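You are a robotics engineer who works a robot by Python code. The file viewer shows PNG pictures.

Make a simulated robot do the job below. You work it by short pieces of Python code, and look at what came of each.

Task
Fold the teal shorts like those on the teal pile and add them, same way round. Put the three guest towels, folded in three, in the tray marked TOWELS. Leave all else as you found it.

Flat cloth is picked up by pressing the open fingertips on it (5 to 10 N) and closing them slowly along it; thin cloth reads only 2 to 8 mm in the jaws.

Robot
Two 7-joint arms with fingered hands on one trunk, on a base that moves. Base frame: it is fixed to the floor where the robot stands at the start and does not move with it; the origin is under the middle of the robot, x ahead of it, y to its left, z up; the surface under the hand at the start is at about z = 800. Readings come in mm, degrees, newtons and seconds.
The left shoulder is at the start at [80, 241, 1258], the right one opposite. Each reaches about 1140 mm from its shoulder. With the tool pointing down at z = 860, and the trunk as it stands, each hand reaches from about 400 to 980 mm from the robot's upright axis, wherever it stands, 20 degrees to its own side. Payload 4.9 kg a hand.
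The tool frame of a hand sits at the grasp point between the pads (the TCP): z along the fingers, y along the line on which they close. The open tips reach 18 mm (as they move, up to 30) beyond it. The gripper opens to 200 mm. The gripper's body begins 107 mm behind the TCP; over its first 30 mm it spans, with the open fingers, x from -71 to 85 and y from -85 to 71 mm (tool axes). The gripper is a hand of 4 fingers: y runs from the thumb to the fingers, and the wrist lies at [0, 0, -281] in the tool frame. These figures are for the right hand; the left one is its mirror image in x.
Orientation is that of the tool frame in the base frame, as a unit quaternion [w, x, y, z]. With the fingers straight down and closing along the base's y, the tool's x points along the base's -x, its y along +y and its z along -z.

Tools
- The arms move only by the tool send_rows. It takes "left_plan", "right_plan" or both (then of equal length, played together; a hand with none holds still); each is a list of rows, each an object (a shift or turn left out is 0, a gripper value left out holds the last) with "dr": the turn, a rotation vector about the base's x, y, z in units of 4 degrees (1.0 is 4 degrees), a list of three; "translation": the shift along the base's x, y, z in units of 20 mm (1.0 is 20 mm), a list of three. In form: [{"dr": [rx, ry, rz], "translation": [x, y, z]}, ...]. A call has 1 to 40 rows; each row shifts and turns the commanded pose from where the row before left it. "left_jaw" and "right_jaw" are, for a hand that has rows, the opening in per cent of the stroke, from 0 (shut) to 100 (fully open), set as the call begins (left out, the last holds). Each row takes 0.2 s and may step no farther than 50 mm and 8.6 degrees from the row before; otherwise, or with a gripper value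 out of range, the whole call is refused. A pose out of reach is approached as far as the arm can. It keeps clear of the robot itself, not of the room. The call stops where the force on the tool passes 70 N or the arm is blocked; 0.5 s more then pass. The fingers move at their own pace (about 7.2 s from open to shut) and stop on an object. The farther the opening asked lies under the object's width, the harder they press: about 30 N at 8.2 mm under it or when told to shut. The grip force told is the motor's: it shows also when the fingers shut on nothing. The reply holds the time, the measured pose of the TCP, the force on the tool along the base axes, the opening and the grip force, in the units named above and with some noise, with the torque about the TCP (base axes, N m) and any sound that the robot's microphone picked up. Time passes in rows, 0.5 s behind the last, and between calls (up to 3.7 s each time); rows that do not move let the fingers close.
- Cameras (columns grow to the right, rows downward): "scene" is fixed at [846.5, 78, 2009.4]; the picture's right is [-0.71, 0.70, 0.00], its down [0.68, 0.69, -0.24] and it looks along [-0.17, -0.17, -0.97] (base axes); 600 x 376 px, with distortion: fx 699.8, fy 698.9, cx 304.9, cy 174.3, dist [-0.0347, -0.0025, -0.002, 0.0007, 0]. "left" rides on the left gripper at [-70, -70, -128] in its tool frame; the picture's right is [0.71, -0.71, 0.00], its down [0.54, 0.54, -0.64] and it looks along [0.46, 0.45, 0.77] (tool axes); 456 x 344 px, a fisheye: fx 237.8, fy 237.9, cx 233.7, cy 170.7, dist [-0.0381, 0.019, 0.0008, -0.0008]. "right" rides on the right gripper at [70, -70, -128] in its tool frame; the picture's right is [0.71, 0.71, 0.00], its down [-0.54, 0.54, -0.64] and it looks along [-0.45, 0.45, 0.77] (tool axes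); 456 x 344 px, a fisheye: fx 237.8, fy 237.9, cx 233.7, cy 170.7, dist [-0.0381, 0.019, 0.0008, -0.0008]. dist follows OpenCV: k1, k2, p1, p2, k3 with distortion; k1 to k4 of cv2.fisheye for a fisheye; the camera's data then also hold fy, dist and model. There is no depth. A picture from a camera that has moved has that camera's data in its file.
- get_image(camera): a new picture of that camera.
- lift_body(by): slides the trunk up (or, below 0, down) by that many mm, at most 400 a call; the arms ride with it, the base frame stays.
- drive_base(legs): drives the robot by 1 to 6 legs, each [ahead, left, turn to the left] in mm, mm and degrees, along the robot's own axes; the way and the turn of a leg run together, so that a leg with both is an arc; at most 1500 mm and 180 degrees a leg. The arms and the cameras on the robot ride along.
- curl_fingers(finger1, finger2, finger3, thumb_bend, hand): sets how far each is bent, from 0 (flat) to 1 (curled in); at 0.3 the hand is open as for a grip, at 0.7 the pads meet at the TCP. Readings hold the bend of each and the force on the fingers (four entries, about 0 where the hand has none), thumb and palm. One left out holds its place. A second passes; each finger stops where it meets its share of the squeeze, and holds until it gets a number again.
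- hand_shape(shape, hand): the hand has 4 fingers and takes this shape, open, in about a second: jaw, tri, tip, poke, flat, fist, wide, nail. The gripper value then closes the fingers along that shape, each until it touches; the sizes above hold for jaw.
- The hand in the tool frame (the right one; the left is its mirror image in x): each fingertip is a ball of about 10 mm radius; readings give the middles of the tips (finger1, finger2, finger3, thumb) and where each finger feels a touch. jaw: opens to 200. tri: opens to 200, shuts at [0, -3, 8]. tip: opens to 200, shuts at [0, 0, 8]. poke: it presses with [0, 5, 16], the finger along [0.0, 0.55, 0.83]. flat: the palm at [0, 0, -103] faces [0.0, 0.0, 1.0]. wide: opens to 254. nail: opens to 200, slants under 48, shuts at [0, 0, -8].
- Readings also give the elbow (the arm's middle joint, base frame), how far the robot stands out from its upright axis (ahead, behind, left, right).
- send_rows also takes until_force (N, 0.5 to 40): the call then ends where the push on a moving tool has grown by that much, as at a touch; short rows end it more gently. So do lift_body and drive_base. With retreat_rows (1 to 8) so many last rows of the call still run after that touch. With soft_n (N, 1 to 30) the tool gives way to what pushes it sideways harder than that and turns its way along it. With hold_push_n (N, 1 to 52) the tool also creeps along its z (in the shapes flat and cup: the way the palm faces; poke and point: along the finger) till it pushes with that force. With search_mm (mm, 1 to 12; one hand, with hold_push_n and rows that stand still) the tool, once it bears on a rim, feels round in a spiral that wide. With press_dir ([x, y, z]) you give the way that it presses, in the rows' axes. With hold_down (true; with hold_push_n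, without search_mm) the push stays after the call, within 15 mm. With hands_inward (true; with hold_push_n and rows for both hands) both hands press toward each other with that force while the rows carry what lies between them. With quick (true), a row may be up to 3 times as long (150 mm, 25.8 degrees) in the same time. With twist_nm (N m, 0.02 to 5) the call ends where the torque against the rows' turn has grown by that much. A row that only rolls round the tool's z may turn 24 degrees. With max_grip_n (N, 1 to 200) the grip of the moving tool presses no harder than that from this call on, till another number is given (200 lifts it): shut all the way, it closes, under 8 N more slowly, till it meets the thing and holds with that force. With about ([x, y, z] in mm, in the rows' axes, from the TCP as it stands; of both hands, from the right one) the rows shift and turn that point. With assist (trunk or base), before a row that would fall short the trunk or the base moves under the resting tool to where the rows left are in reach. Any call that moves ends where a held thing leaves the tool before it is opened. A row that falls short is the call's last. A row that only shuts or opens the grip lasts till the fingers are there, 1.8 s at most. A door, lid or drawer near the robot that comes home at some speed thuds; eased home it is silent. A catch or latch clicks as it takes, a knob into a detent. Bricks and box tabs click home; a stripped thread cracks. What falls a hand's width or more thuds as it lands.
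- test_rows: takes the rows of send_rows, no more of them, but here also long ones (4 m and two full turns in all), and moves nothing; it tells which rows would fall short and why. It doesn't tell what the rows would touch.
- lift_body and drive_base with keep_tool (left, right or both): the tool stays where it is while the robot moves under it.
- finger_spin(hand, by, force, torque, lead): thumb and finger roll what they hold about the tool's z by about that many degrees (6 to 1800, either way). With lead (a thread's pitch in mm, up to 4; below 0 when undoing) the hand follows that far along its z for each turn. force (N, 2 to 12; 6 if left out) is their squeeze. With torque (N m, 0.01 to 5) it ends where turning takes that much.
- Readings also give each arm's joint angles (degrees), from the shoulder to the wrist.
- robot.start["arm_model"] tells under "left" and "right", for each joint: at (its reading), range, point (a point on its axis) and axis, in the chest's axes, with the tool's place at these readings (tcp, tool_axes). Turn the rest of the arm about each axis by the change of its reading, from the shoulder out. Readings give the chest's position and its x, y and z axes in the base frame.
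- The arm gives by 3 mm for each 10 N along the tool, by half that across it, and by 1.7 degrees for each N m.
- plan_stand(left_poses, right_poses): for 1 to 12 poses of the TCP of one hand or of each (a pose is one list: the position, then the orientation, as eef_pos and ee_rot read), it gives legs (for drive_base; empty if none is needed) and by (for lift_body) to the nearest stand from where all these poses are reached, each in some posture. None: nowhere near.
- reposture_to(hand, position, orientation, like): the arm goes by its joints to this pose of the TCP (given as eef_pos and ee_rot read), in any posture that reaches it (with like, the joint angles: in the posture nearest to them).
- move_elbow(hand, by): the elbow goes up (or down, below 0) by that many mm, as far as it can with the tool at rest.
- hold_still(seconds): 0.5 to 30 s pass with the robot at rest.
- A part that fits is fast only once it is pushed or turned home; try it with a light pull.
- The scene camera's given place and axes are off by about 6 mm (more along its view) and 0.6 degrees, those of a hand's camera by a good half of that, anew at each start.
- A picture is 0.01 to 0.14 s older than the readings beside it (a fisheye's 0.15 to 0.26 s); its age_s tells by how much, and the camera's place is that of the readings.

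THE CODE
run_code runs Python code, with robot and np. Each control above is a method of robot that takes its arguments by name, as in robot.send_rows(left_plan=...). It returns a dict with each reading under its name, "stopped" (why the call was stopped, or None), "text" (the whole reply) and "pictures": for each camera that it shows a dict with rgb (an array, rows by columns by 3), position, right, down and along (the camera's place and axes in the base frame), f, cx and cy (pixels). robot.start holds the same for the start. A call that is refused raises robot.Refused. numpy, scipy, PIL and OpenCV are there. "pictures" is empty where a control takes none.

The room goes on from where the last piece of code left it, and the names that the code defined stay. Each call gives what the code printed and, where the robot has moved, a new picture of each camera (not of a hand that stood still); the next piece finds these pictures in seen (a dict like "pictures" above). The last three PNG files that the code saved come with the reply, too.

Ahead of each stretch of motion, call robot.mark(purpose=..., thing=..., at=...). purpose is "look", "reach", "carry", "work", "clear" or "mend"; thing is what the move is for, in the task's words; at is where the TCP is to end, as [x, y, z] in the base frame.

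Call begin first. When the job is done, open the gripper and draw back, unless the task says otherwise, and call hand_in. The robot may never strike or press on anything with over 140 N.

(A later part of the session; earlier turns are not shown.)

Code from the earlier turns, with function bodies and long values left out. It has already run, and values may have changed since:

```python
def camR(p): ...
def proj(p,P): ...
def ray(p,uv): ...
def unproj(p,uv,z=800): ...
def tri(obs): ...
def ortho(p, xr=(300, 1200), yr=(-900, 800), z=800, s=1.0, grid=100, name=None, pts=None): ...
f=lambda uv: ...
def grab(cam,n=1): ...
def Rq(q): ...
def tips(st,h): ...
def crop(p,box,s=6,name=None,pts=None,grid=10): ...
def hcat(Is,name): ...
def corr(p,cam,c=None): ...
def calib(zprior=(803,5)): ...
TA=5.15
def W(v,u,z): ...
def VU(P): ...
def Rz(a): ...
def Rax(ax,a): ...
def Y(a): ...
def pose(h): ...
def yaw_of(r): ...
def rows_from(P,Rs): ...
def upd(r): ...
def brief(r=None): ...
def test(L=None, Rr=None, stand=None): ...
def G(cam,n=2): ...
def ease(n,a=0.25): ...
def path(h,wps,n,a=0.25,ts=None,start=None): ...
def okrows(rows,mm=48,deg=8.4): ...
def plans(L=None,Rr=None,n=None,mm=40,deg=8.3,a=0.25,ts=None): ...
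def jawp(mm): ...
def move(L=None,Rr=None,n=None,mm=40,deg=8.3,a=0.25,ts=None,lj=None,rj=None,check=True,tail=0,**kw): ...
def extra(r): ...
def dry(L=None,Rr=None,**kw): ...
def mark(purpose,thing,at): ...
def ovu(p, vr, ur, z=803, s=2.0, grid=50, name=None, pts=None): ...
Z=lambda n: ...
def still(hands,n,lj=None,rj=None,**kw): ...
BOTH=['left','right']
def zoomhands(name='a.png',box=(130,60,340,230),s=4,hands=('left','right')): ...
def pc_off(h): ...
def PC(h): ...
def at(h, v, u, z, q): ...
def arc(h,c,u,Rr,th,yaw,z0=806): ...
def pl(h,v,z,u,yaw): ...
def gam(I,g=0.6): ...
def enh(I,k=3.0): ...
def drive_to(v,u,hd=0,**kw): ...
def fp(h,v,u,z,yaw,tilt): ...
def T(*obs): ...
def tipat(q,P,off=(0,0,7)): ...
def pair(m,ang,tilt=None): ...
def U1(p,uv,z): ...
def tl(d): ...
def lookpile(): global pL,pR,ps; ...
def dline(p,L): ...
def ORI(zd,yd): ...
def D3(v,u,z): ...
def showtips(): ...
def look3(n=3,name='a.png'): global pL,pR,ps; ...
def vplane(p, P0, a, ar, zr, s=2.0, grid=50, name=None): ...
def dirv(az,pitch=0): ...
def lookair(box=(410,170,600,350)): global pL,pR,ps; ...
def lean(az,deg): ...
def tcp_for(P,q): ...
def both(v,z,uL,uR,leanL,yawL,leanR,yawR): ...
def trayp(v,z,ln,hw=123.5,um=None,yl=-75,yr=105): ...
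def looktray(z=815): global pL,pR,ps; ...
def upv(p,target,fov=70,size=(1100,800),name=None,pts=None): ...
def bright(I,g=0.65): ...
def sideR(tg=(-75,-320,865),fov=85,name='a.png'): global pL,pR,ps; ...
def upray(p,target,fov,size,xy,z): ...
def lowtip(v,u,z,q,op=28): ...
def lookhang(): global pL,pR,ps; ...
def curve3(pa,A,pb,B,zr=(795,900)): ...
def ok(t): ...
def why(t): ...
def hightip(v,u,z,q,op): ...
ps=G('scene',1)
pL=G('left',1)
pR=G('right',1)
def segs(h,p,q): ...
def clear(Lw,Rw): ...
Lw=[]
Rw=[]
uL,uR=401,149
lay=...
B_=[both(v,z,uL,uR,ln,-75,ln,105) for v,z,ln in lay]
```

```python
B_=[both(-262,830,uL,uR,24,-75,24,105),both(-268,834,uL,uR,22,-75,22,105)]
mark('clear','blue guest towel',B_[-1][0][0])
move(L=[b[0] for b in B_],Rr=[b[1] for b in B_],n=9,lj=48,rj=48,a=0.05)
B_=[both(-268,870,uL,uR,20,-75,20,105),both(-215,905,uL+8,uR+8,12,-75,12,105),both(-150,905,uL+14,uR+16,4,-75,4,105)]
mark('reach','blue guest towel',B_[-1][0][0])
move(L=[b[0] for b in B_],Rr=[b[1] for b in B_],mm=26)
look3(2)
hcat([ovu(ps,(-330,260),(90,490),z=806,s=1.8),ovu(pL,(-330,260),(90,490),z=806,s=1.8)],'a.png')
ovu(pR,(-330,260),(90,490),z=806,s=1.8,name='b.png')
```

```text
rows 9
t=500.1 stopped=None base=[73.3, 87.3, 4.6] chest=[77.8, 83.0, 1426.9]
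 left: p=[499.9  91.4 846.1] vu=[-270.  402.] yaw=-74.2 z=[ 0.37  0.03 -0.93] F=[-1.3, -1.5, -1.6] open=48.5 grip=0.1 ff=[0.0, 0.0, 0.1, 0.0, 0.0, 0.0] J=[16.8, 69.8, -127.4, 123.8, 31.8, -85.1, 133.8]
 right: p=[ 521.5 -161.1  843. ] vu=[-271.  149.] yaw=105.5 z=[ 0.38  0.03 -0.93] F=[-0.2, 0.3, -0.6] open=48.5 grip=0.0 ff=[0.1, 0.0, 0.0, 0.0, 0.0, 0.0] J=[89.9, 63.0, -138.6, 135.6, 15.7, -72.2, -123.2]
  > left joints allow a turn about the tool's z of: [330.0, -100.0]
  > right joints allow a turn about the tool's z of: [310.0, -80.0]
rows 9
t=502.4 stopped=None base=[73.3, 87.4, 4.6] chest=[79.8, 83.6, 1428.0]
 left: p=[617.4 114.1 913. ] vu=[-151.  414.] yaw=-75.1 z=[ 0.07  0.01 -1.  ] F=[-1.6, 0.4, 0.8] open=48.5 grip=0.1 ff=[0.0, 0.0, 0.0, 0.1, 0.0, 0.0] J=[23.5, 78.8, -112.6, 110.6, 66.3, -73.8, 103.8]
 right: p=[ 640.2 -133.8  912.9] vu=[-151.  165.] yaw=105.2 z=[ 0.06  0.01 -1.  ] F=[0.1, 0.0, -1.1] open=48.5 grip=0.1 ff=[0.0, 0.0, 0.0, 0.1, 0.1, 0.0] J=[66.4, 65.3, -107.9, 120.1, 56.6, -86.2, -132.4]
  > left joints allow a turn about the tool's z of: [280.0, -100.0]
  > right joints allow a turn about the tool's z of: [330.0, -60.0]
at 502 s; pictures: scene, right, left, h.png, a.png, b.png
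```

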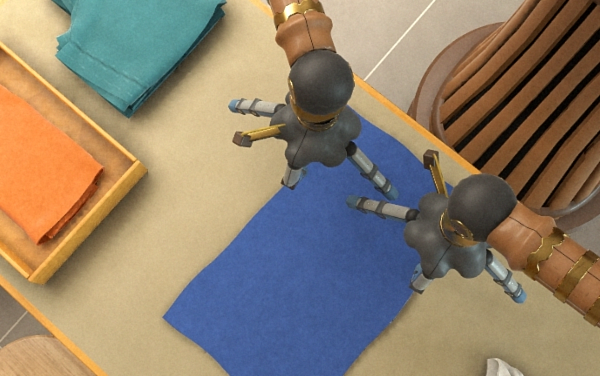

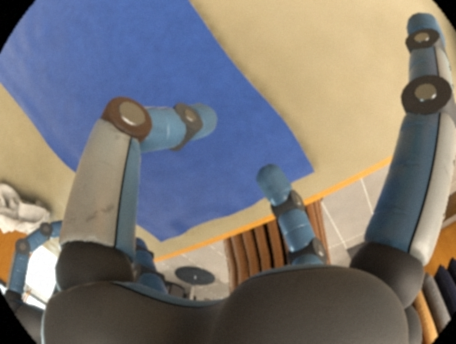

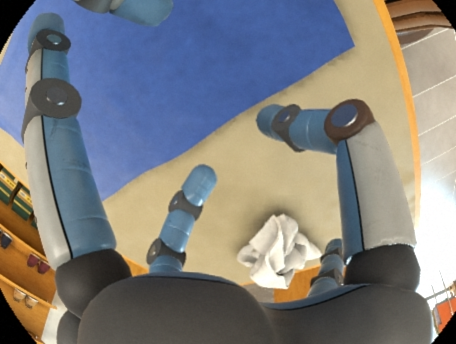

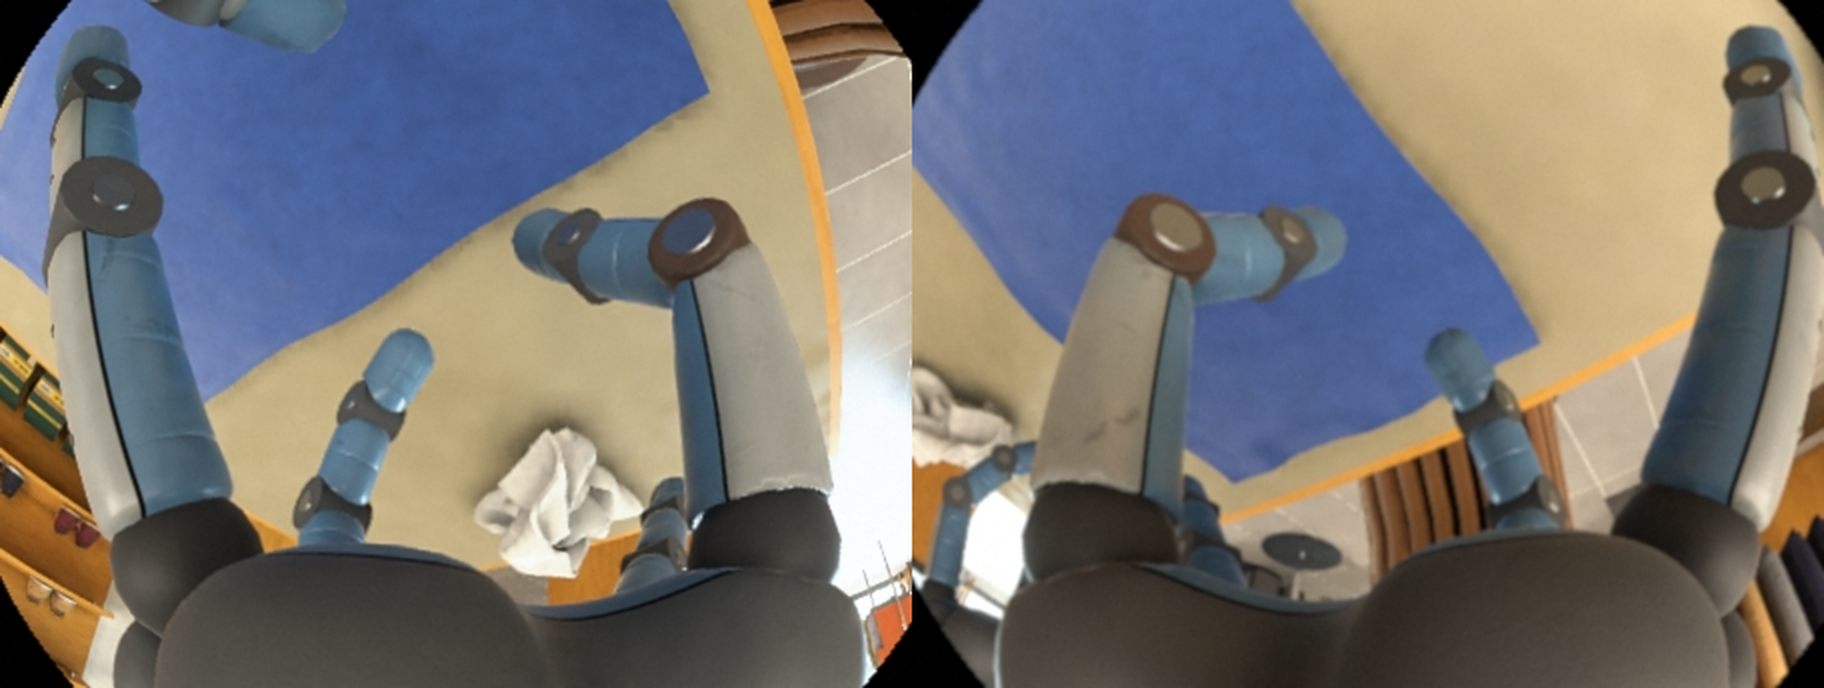

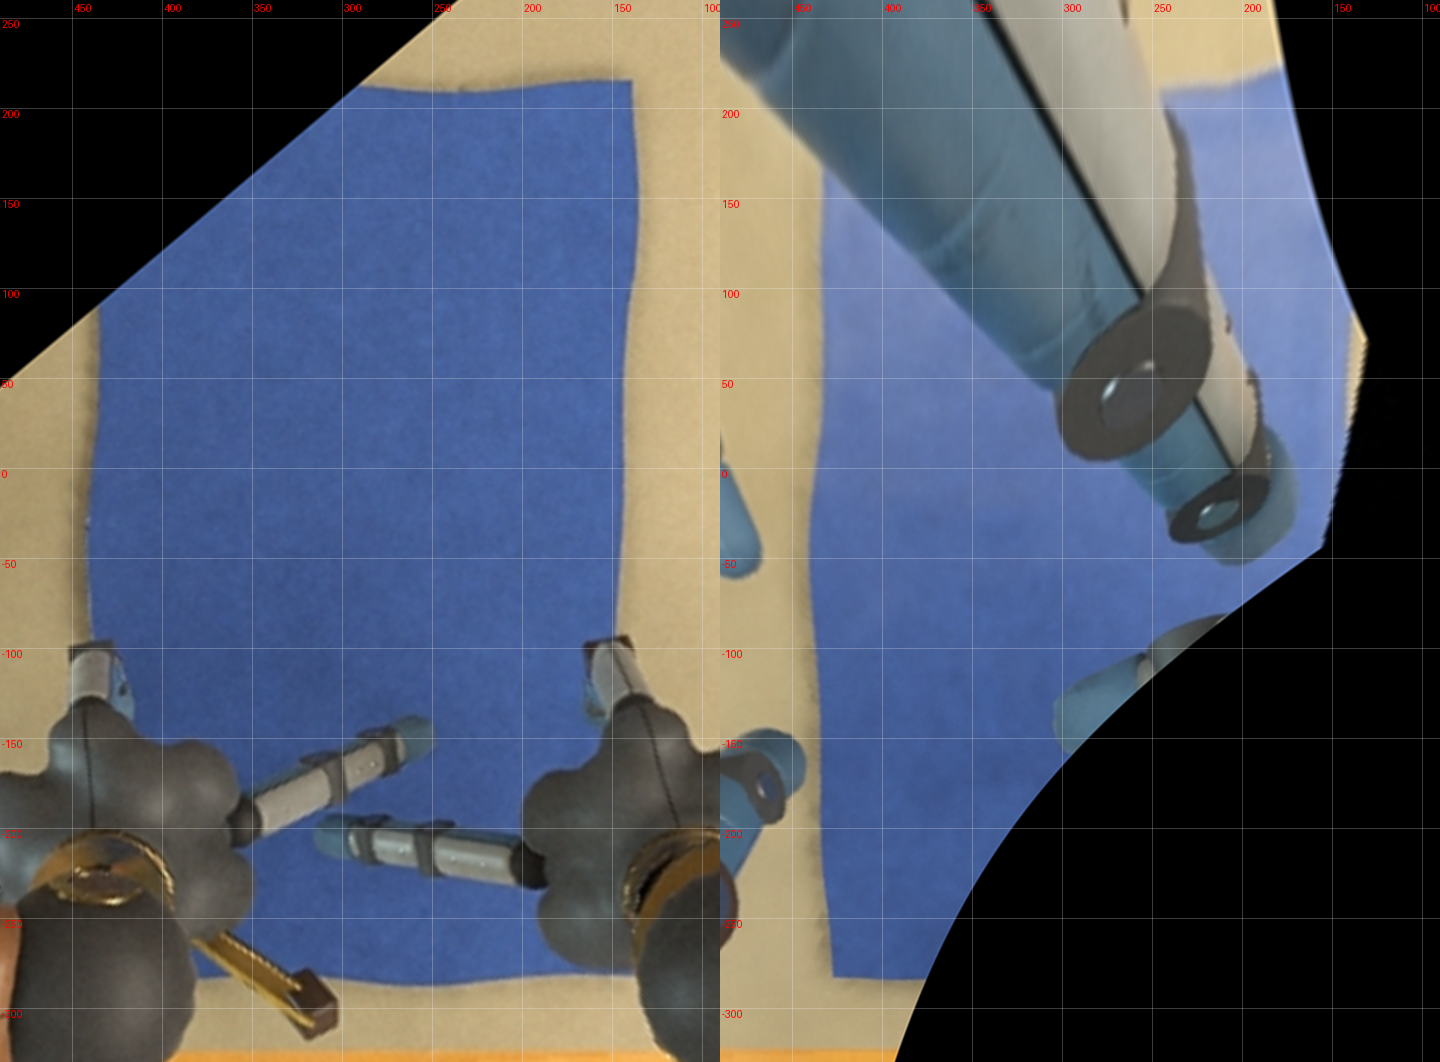

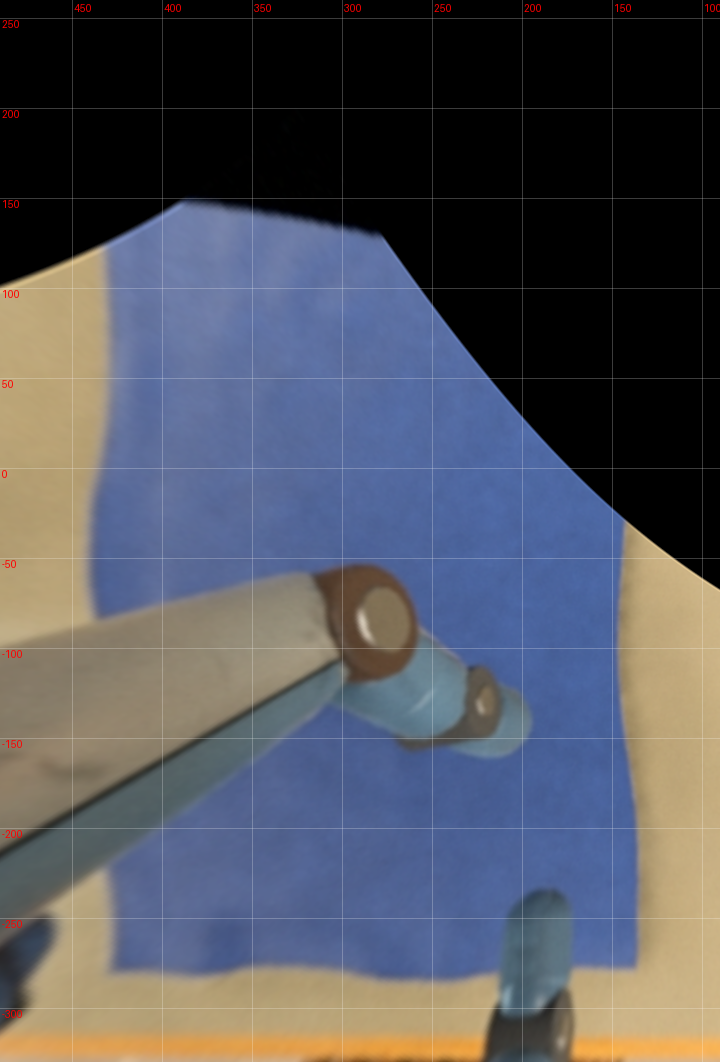

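```python
vp=-121; uLp,uRp=413.5,167.5
Lw=[(W(vp-4,uLp,865),Y(-75)),(W(vp,uLp,830),Y(-75))]; Rw=[(W(vp-4,uRp,865),Y(105)),(W(vp,uRp,830),Y(105))]
mark('reach','blue guest towel',Lw[-1][0])
move(L=Lw,Rr=Rw,mm=20,lj=44,rj=44)
still(BOTH,5,hold_push_n=8)
still(BOTH,9,lj=0,rj=0,hold_push_n=8)
showtips()
zoomhands()
```

```text
rows 6
t=504.0 stopped=None base=[73.3, 87.3, 4.6] chest=[80.0, 83.4, 1427.3]
 left: p=[647.4 115.6 829.9] vu=[-121.  413.] yaw=-74.9 z=[-0.  0. -1.] F=[-0.3, -1.9, 0.1] open=44.4 grip=0.0 ff=[0.1, 0.1, 0.0, 0.1, 0.0, 0.0] J=[20.9, 73.0, -115.0, 96.3, 68.8, -68.4, 93.8]
 right: p=[ 669.6 -129.8  829.9] vu=[-121.  167.] yaw=105.3 z=[-0. -0. -1.] F=[-0.6, -0.8, 0.4] open=44.4 grip=0.1 ff=[0.0, 0.0, 0.0, 0.0, 0.0, 0.0] J=[61.1, 61.3, -109.9, 105.9, 56.4, -81.2, -138.0]
  > left joints allow a turn about the tool's z of: [270.0, -120.0]
  > right joints allow a turn about the tool's z of: [360.0, -50.0]
t=505.5 stopped=None base=[73.3, 87.4, 4.6] chest=[78.8, 83.8, 1427.4]
 left: p=[647.3 115.9 821.7] vu=[-121.  413.] yaw=-74.9 z=[-0.  0. -1.] F=[0.7, -2.2, 3.5] open=44.8 grip=0.0 ff=[0.0, 0.0, 0.0, 0.0, 0.0, 0.1] J=[20.7, 72.2, -115.3, 95.4, 68.3, -68.0, 93.5]
 right: p=[ 669.7 -129.7  821.2] vu=[-121.  167.] yaw=105.3 z=[ 0. -0. -1.] F=[-0.4, -0.1, 9.2] open=43.7 grip=0.1 ff=[0.0, 0.1, 0.0, 0.1, 0.0, 0.1] J=[61.0, 60.8, -110.4, 104.9, 55.8, -80.3, -138.4]
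  > left joints allow a turn about the tool's z of: [270.0, -120.0]
  > right joints allow a turn about the tool's z of: [360.0, -50.0]
t=509.4 stopped=None base=[73.3, 87.3, 4.6] chest=[78.1, 83.5, 1427.3]
 left: p=[647.  115.4 820.4] vu=[-121.  413.] yaw=-75.0 z=[-0. -0. -1.] F=[0.0, -2.3, 7.6] open=4.1 grip=30.0 ff=[0.0, 0.0, 0.1, 0.0, 0.0, 0.0] J=[20.8, 72.0, -115.2, 95.2, 68.1, -67.9, 93.3]
 right: p=[ 669.7 -129.7  820.5] vu=[-121.  167.] yaw=105.3 z=[-0. -0. -1.] F=[-1.7, -0.5, 8.0] open=4.4 grip=30.3 ff=[0.1, 0.0, 0.1, 0.0, 0.0, 0.0] J=[60.9, 60.7, -110.4, 104.7, 55.9, -80.3, -138.5]
  > left joints allow a turn about the tool's z of: [270.0, -120.0]
  > right joints allow a turn about the tool's z of: [360.0, -50.0]
left [([-102.0, 300.0], 814), ([-110.0, 415.0], 813), ([-141.0, 527.0], 814), ([-129.0, 412.0], 814)]
right [([-99.0, 44.0], 818), ([-133.0, 166.0], 813), ([-142.0, 281.0], 814), ([-113.0, 169.0], 813)]
at 509 s; pictures: scene, right, left, a.png
```

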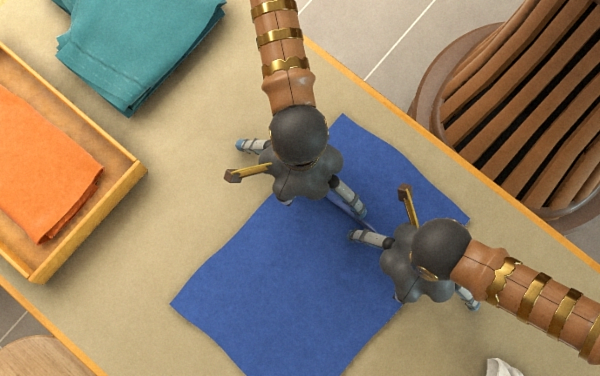

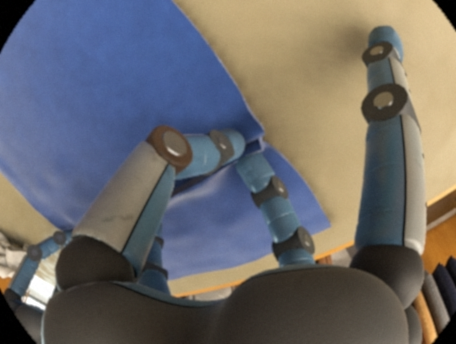

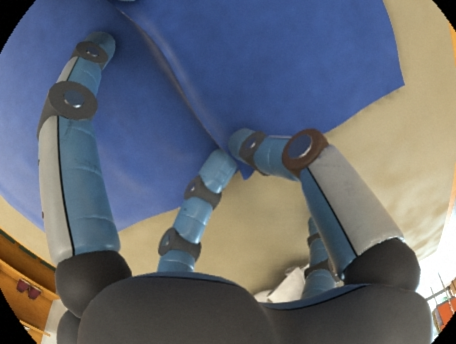

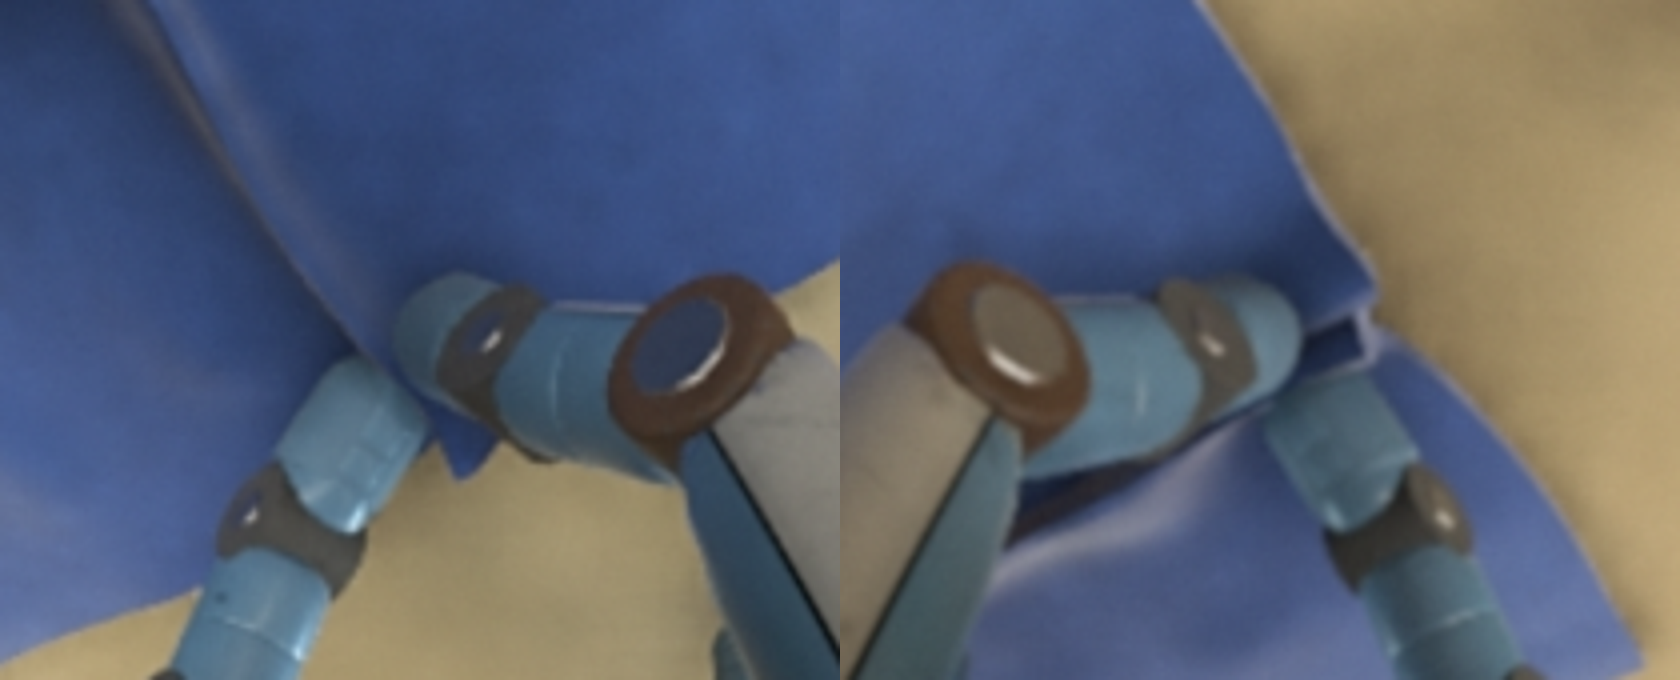

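```python
seq=[(33,1240,25),(68,1202,27),(74,1169,28),(82,1160,28),(108,1141,29),(190,1079,32),(276,1005,35),(270,994,35),(240,989,32),(208,980,28),(170,960,21),(135,925,12),(115,883,4),(109,855,1),(115,848,0)]
for bu in (-115,-150,-195):
    S=W(-660,bu,0); TP=[trayp(v,z,ln,hw=123) for v,z,ln in seq]
    print(bu,why(test(L=[t[0] for t in TP],Rr=[t[1] for t in TP],stand=(S[0],S[1],TA))))
um=290.5
TP=[trayp(-120,870,2,123,um),trayp(-100,980,8,123,um),trayp(-50,1120,16,123,um+5),trayp(-5,1242,24,123,um+35)]
mark('work','blue guest towel',TP[-1][0][0])
move(L=[t[0] for t in TP],Rr=[t[1] for t in TP],mm=24,tail=2)
look3(1)
```

```text
-115 ok
-150 ok
-195 ok
rows 26
t=515.4 stopped=None base=[73.3, 87.3, 4.6] chest=[80.5, 83.9, 1427.1]
 left: p=[ 756.3  161.  1243.6] vu=[ -8. 449.] yaw=-73.9 z=[ 0.41  0.04 -0.91] F=[0.8, -2.6, -2.0] open=3.7 grip=29.9 ff=[0.1, 0.1, 0.0, 0.0, 0.1, 0.0] J=[30.5, 102.3, -88.9, 114.2, 77.4, -83.8, 96.3]
 right: p=[ 780.5  -84.6 1247.3] vu=[ -6. 202.] yaw=105.6 z=[ 0.41  0.04 -0.91] F=[0.2, -0.6, -1.5] open=4.4 grip=30.2 ff=[0.0, 0.1, 0.0, 0.0, 0.0, 0.0] J=[53.5, 84.2, -75.1, 121.2, 70.3, -95.0, -127.0]
  > left joints allow a turn about the tool's z of: [270.0, -90.0]
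  > right joints allow a turn about the tool's z of: [310.0, -50.0]
at 516 s; pictures: scene, right, left, s.png, h.png
```

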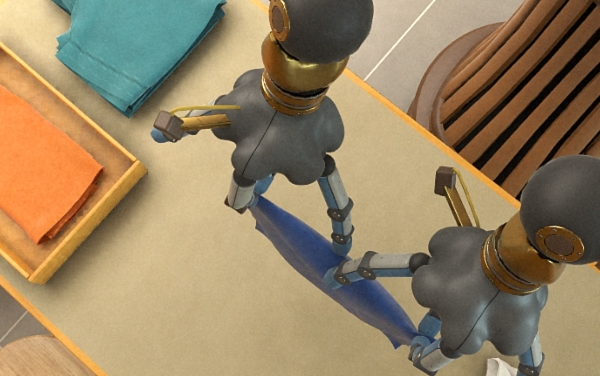

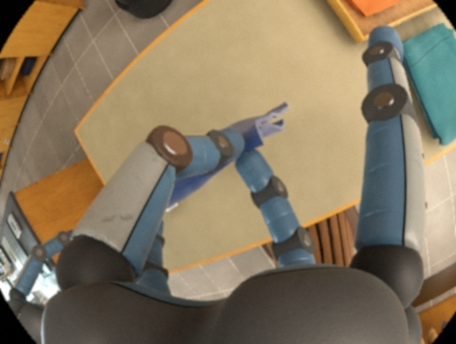

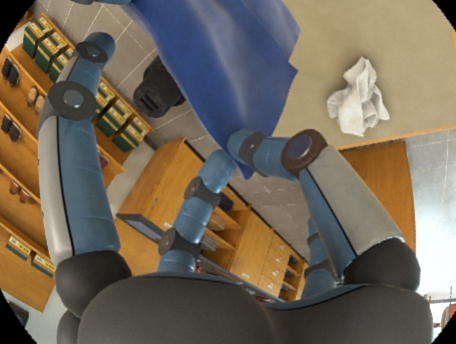

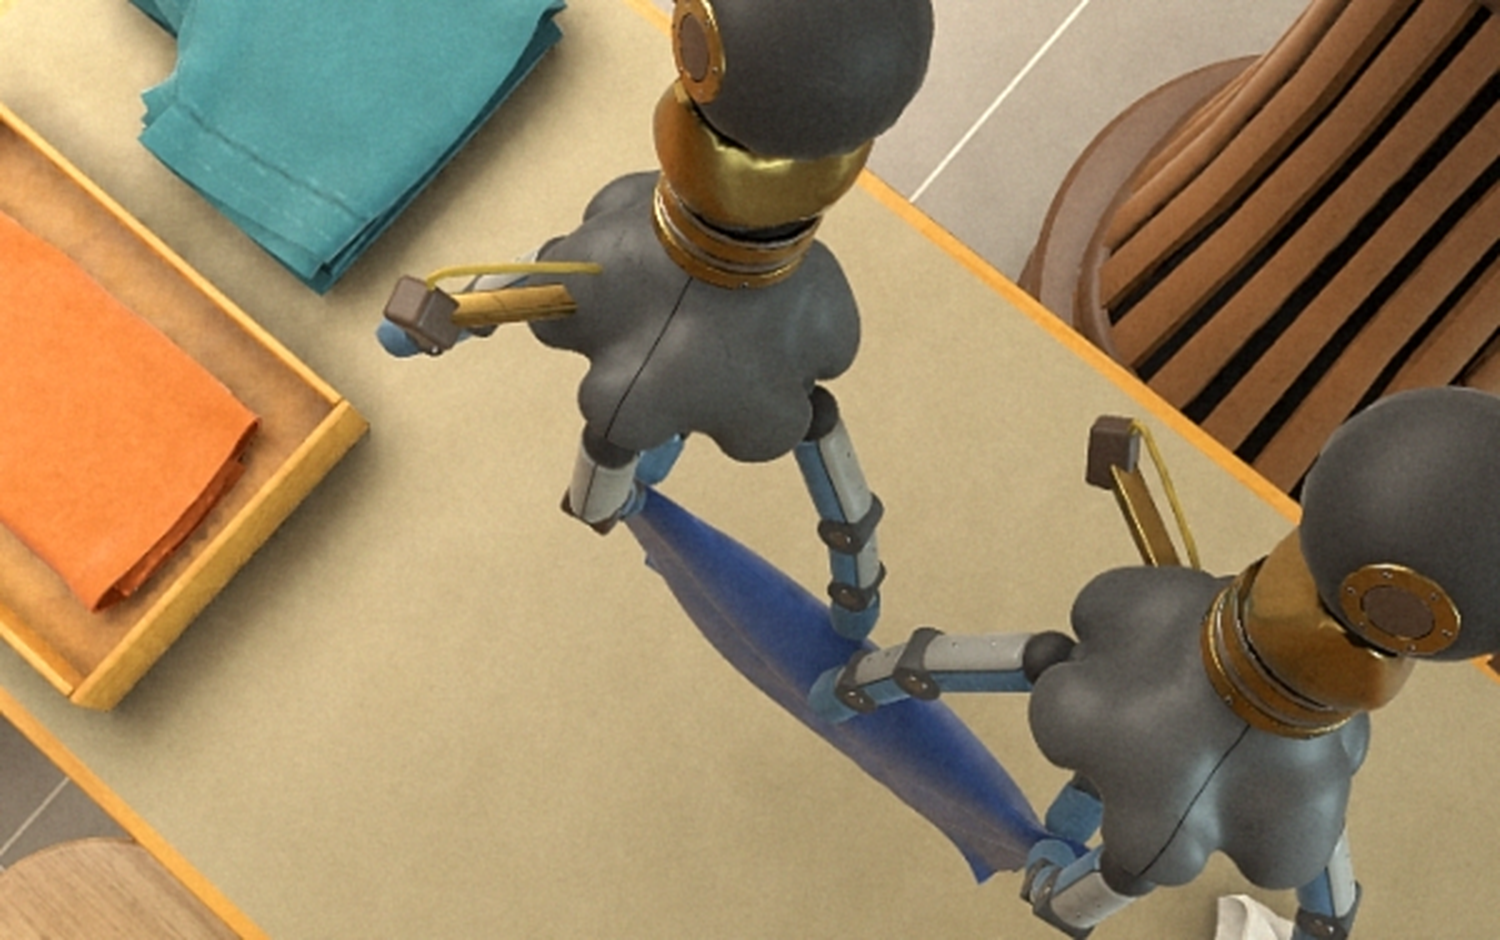

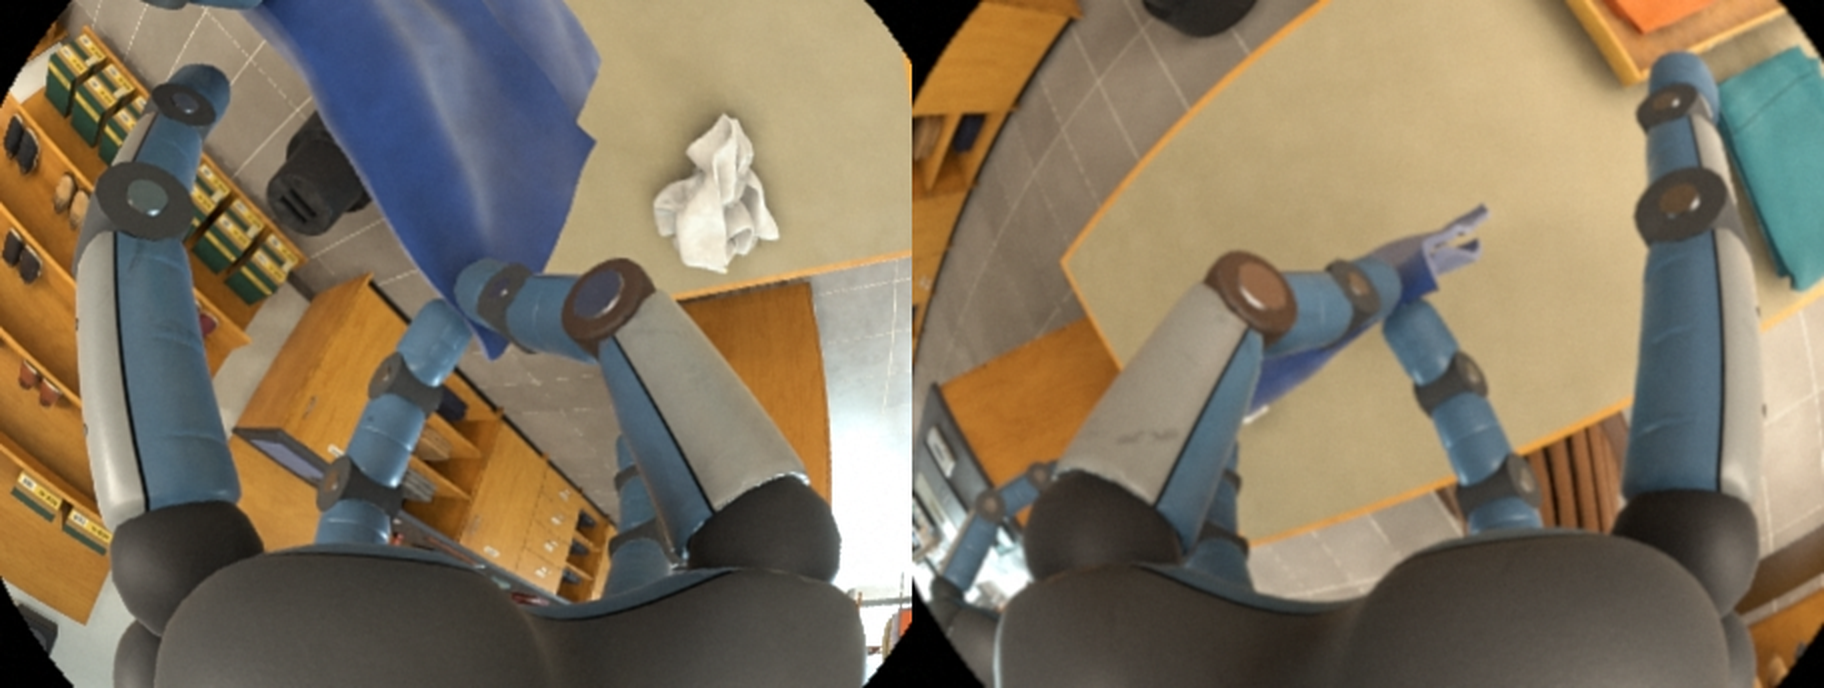

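```python
pLw2=pL
mark('carry','blue guest towel',trayp(30,1242,24,123)[0][0])
drive_to(-660,-147,0)
ps=G('scene',1); pL=G('left',1); pR=G('right',1)
hcat([crop(pL,(150,0,330,200),5,grid=10),crop(pR,(200,60,330,200),7,grid=10)],'a.png')
print(VU(PC('left')),VU(PC('right')))
```

```text
t=520.0 stopped=None base=[163.4, -501.0, 5.8] chest=[171.0, -498.3, 1427.1]
 left: p=[ 844.7 -406.3 1243.6] vu=[  29. -124.] yaw=-72.5 z=[ 0.41  0.04 -0.91] F=[0.4, -0.6, -0.5] open=3.7 grip=30.5 ff=[0.0, 0.0, 0.0, 0.0, 0.0, 0.0] J=[30.5, 102.3, -88.9, 114.2, 77.4, -83.8, 96.3]
 right: p=[ 874.5 -650.8 1247.7] vu=[  36. -371.] yaw=106.9 z=[ 0.41  0.05 -0.91] F=[0.1, -0.3, -0.2] open=4.4 grip=29.6 ff=[0.0, 0.1, 0.0, 0.0, 0.0, 0.0] J=[53.4, 84.2, -75.1, 121.2, 70.3, -95.0, -127.0]
base vu [-658. -158.] 0.6
[  33.92809802 -123.36582519] [  37.56952502 -370.03402961]
at 521 s; pictures: scene, right, left, a.png
```

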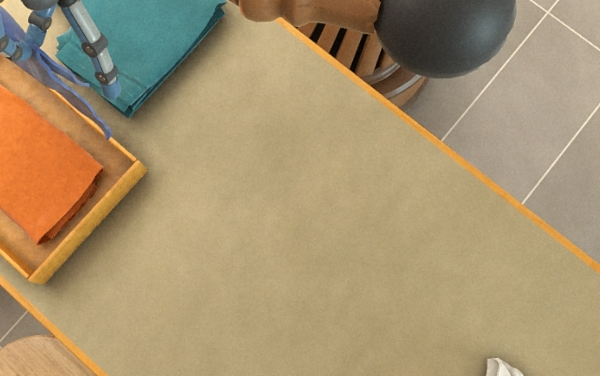

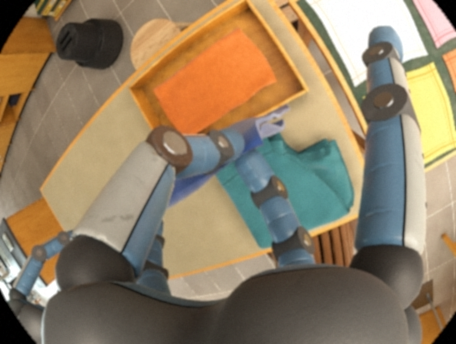

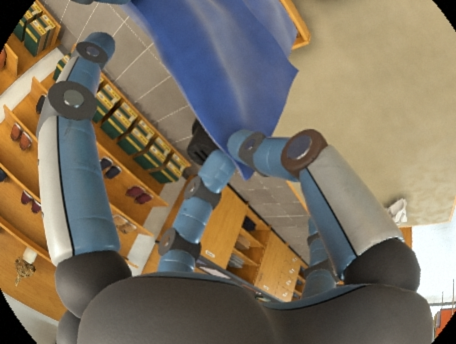

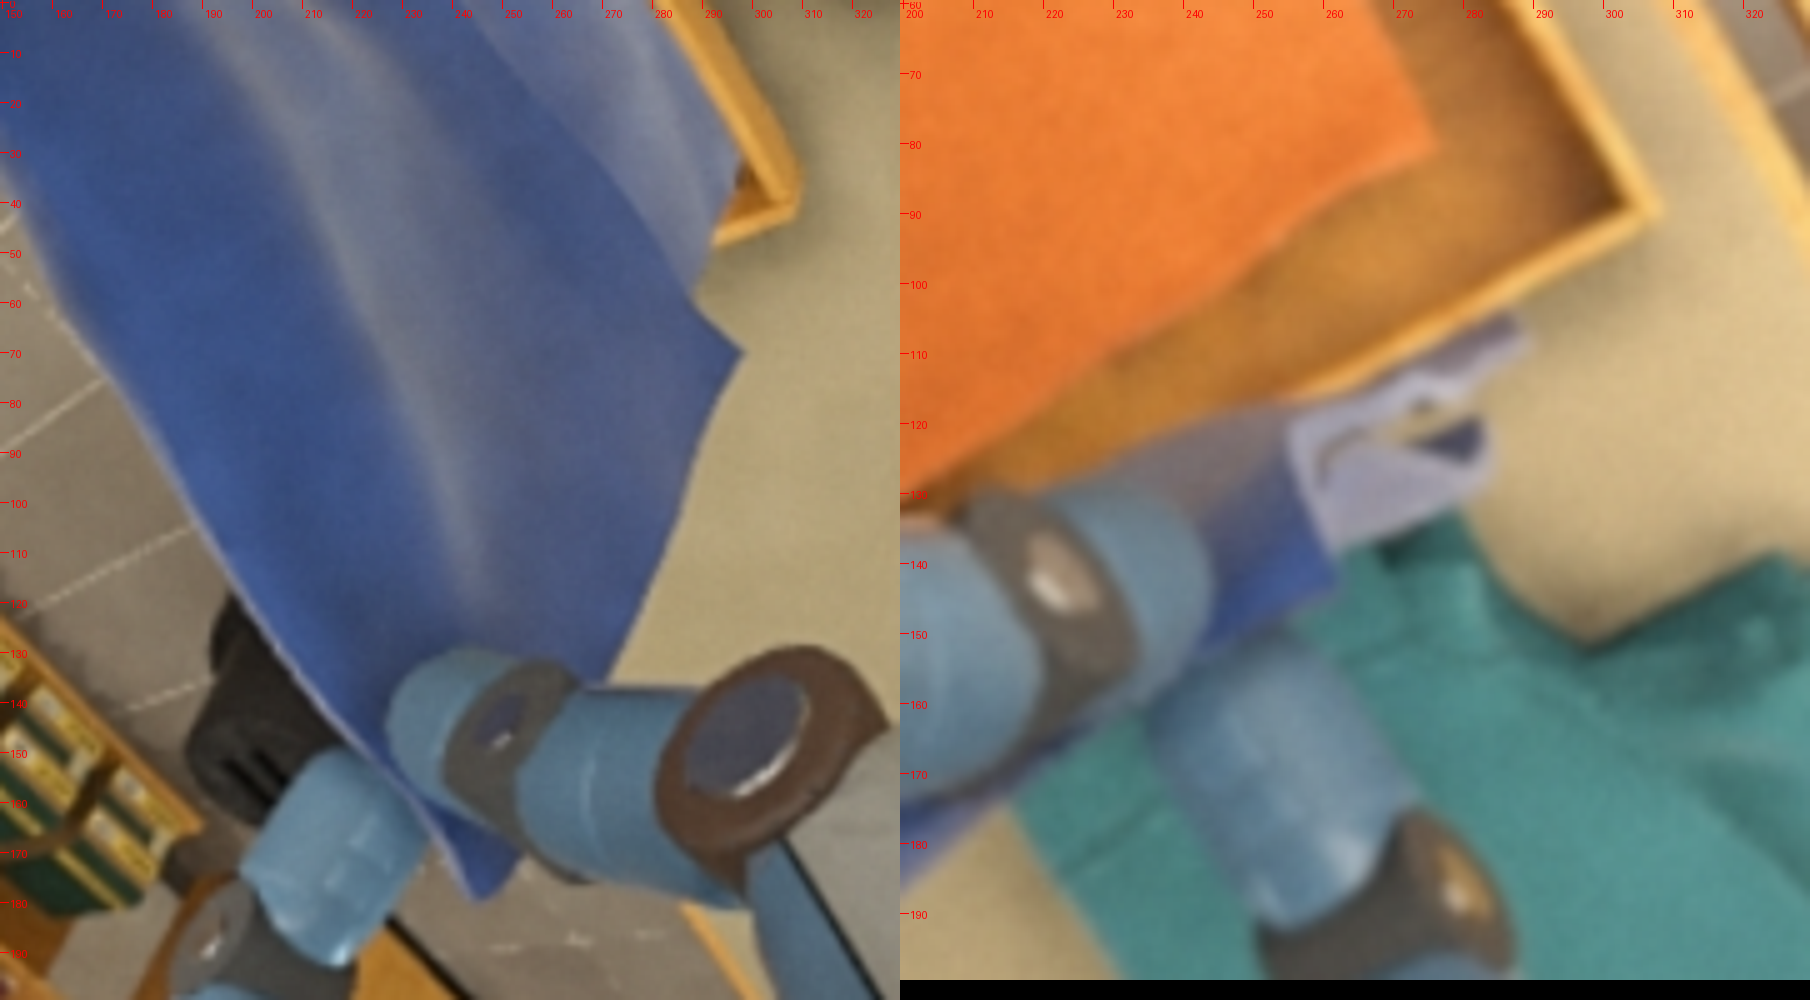

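```python
hcat([ovu(pR,(0,340),(-480,-30),z=860,s=2,grid=25),ovu(pR,(0,340),(-480,-30),z=822,s=2,grid=25)],'a.png')
crop(ps,(0,0,160,170),6,grid=10).save('b.png')
print('far end, left corner'); 
for z in (905,920,935): X=U1(pL,(299,31),z); print(z,VU(X).round(),proj(ps,X).round())
for z in (1080,1095,1110): X=U1(pL,(298.5,70),z); print(z,VU(X).round(),proj(ps,X).round())
for z in (905,920,935): X=U1(pR,(288,106),z); print(z,VU(X).round(),proj(ps,X).round())
```

```text
far end, left corner
905 [  38. -104.] [115. 136.]
920 [  34. -107.] [112. 130.]
935 [  30. -111.] [110. 125.]
1080 [  17. -101.] [92. 92.]
1095 [  12. -107.] [89. 83.]
1110 [   7. -113.] [85. 73.]
905 [  36. -401.] [-7. 30.]
920 [  37. -402.] [-11.  26.]
935 [  37. -402.] [-16.  22.]
at 521 s; pictures: a.png, b.png
```

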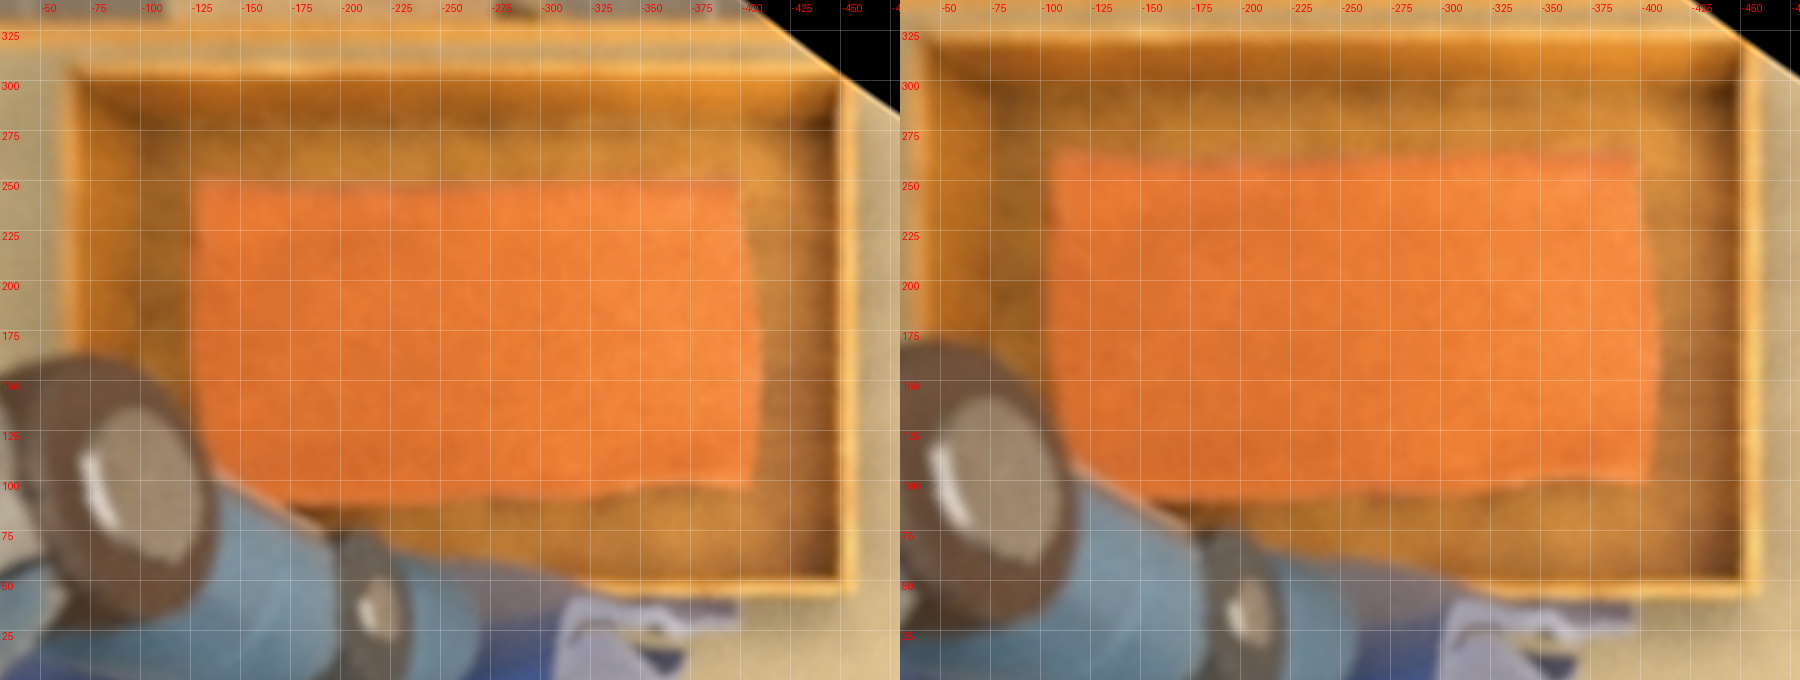

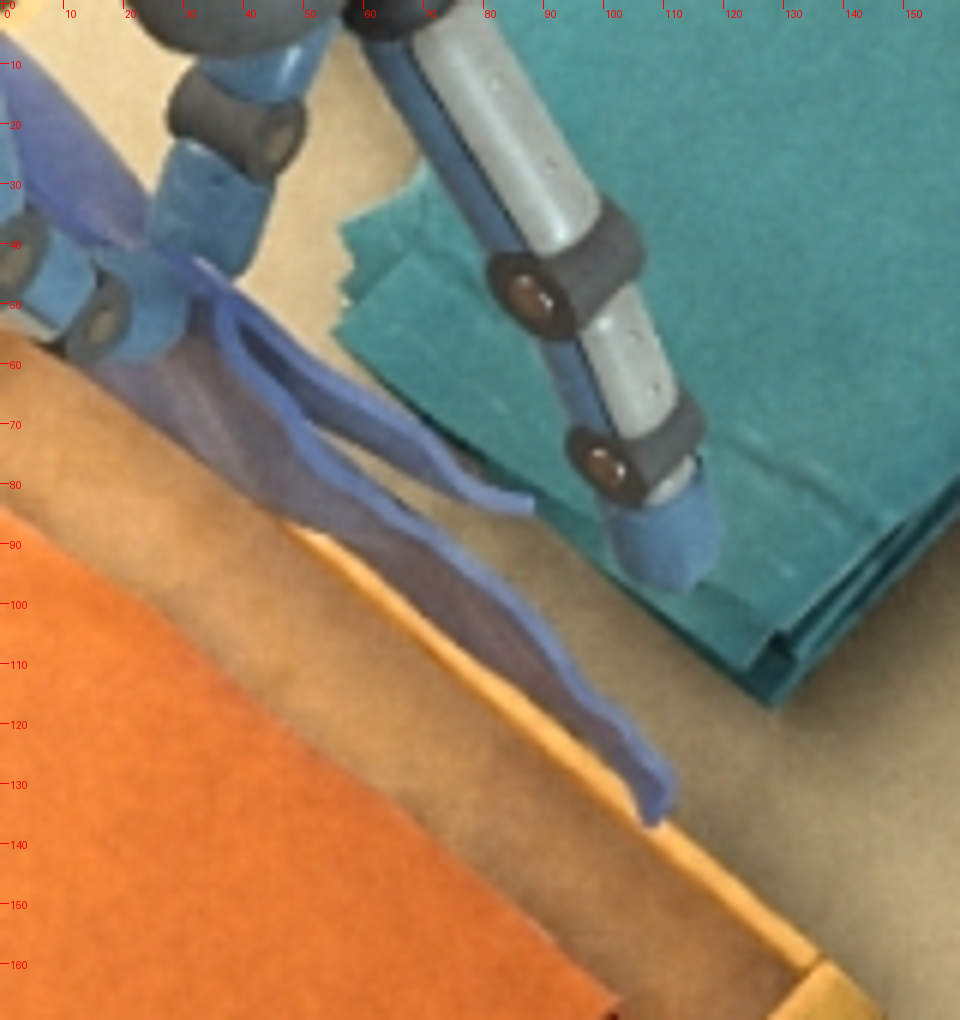

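```python
umB=-248
seq=[(70,1212,26),(90,1172,28),(98,1160,28),(119,1143,29),(203,1080,32),(290,1006,35)]
TP=[trayp(v,z,ln,123,umB) for v,z,ln in seq]
mark('work','blue guest towel',trayp(115,849,0,123,umB)[0][0])
move(L=[t[0] for t in TP[:2]],Rr=[t[1] for t in TP[:2]],mm=16,tail=2)
move(L=[t[0] for t in TP[2:]],Rr=[t[1] for t in TP[2:]],mm=18)
looktray(828)
```

```text
rows 9
t=523.0 stopped=None base=[163.4, -501.3, 5.8] chest=[171.5, -500.1, 1427.0]
 left: p=[ 900.  -404.4 1177. ] vu=[  84. -127.] yaw=-73.9 z=[ 0.47  0.05 -0.88] F=[-0.7, -0.4, 0.6] open=3.7 grip=30.2 ff=[0.0, 0.0, 0.0, 0.1, 0.0, 0.1] J=[28.7, 97.2, -95.6, 109.2, 66.5, -78.2, 93.8]
 right: p=[ 925.8 -649.1 1178.7] vu=[  88. -373.] yaw=106.4 z=[ 0.47  0.04 -0.88] F=[0.8, -0.6, -0.9] open=4.4 grip=29.8 ff=[0.0, 0.0, 0.1, 0.0, 0.1, 0.0] J=[52.3, 79.5, -82.1, 116.4, 59.0, -88.3, -128.8]
  > left joints allow a turn about the tool's z of: [270.0, -110.0]
  > right joints allow a turn about the tool's z of: [320.0, -50.0]
rows 18
t=528.0 stopped=None base=[163.4, -501.3, 5.8] chest=[173.0, -500.0, 1424.8]
 left: p=[1099.7 -384.6 1009.3] vu=[ 285. -126.] yaw=-73.2 z=[ 0.57  0.05 -0.82] F=[0.9, -0.2, -0.9] open=3.7 grip=30.1 ff=[0.0, 0.0, 0.0, 0.1, 0.1, 0.0] J=[16.2, 83.5, -105.4, 70.8, 54.2, -56.4, 79.9]
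 right: p=[1124.9 -628.7 1012.7] vu=[ 288. -371.] yaw=106.8 z=[ 0.58  0.06 -0.82] F=[-0.6, -1.1, -0.9] open=4.4 grip=30.8 ff=[0.1, 0.1, 0.0, 0.0, 0.0, 0.1] J=[37.9, 70.7, -88.8, 79.3, 44.6, -62.0, -140.3]
  > left joints allow a turn about the tool's z of: [260.0, -140.0]
  > right joints allow a turn about the tool's z of: [360.0, -60.0]
at 528 s; pictures: scene, right, left, a.png, h.png
```

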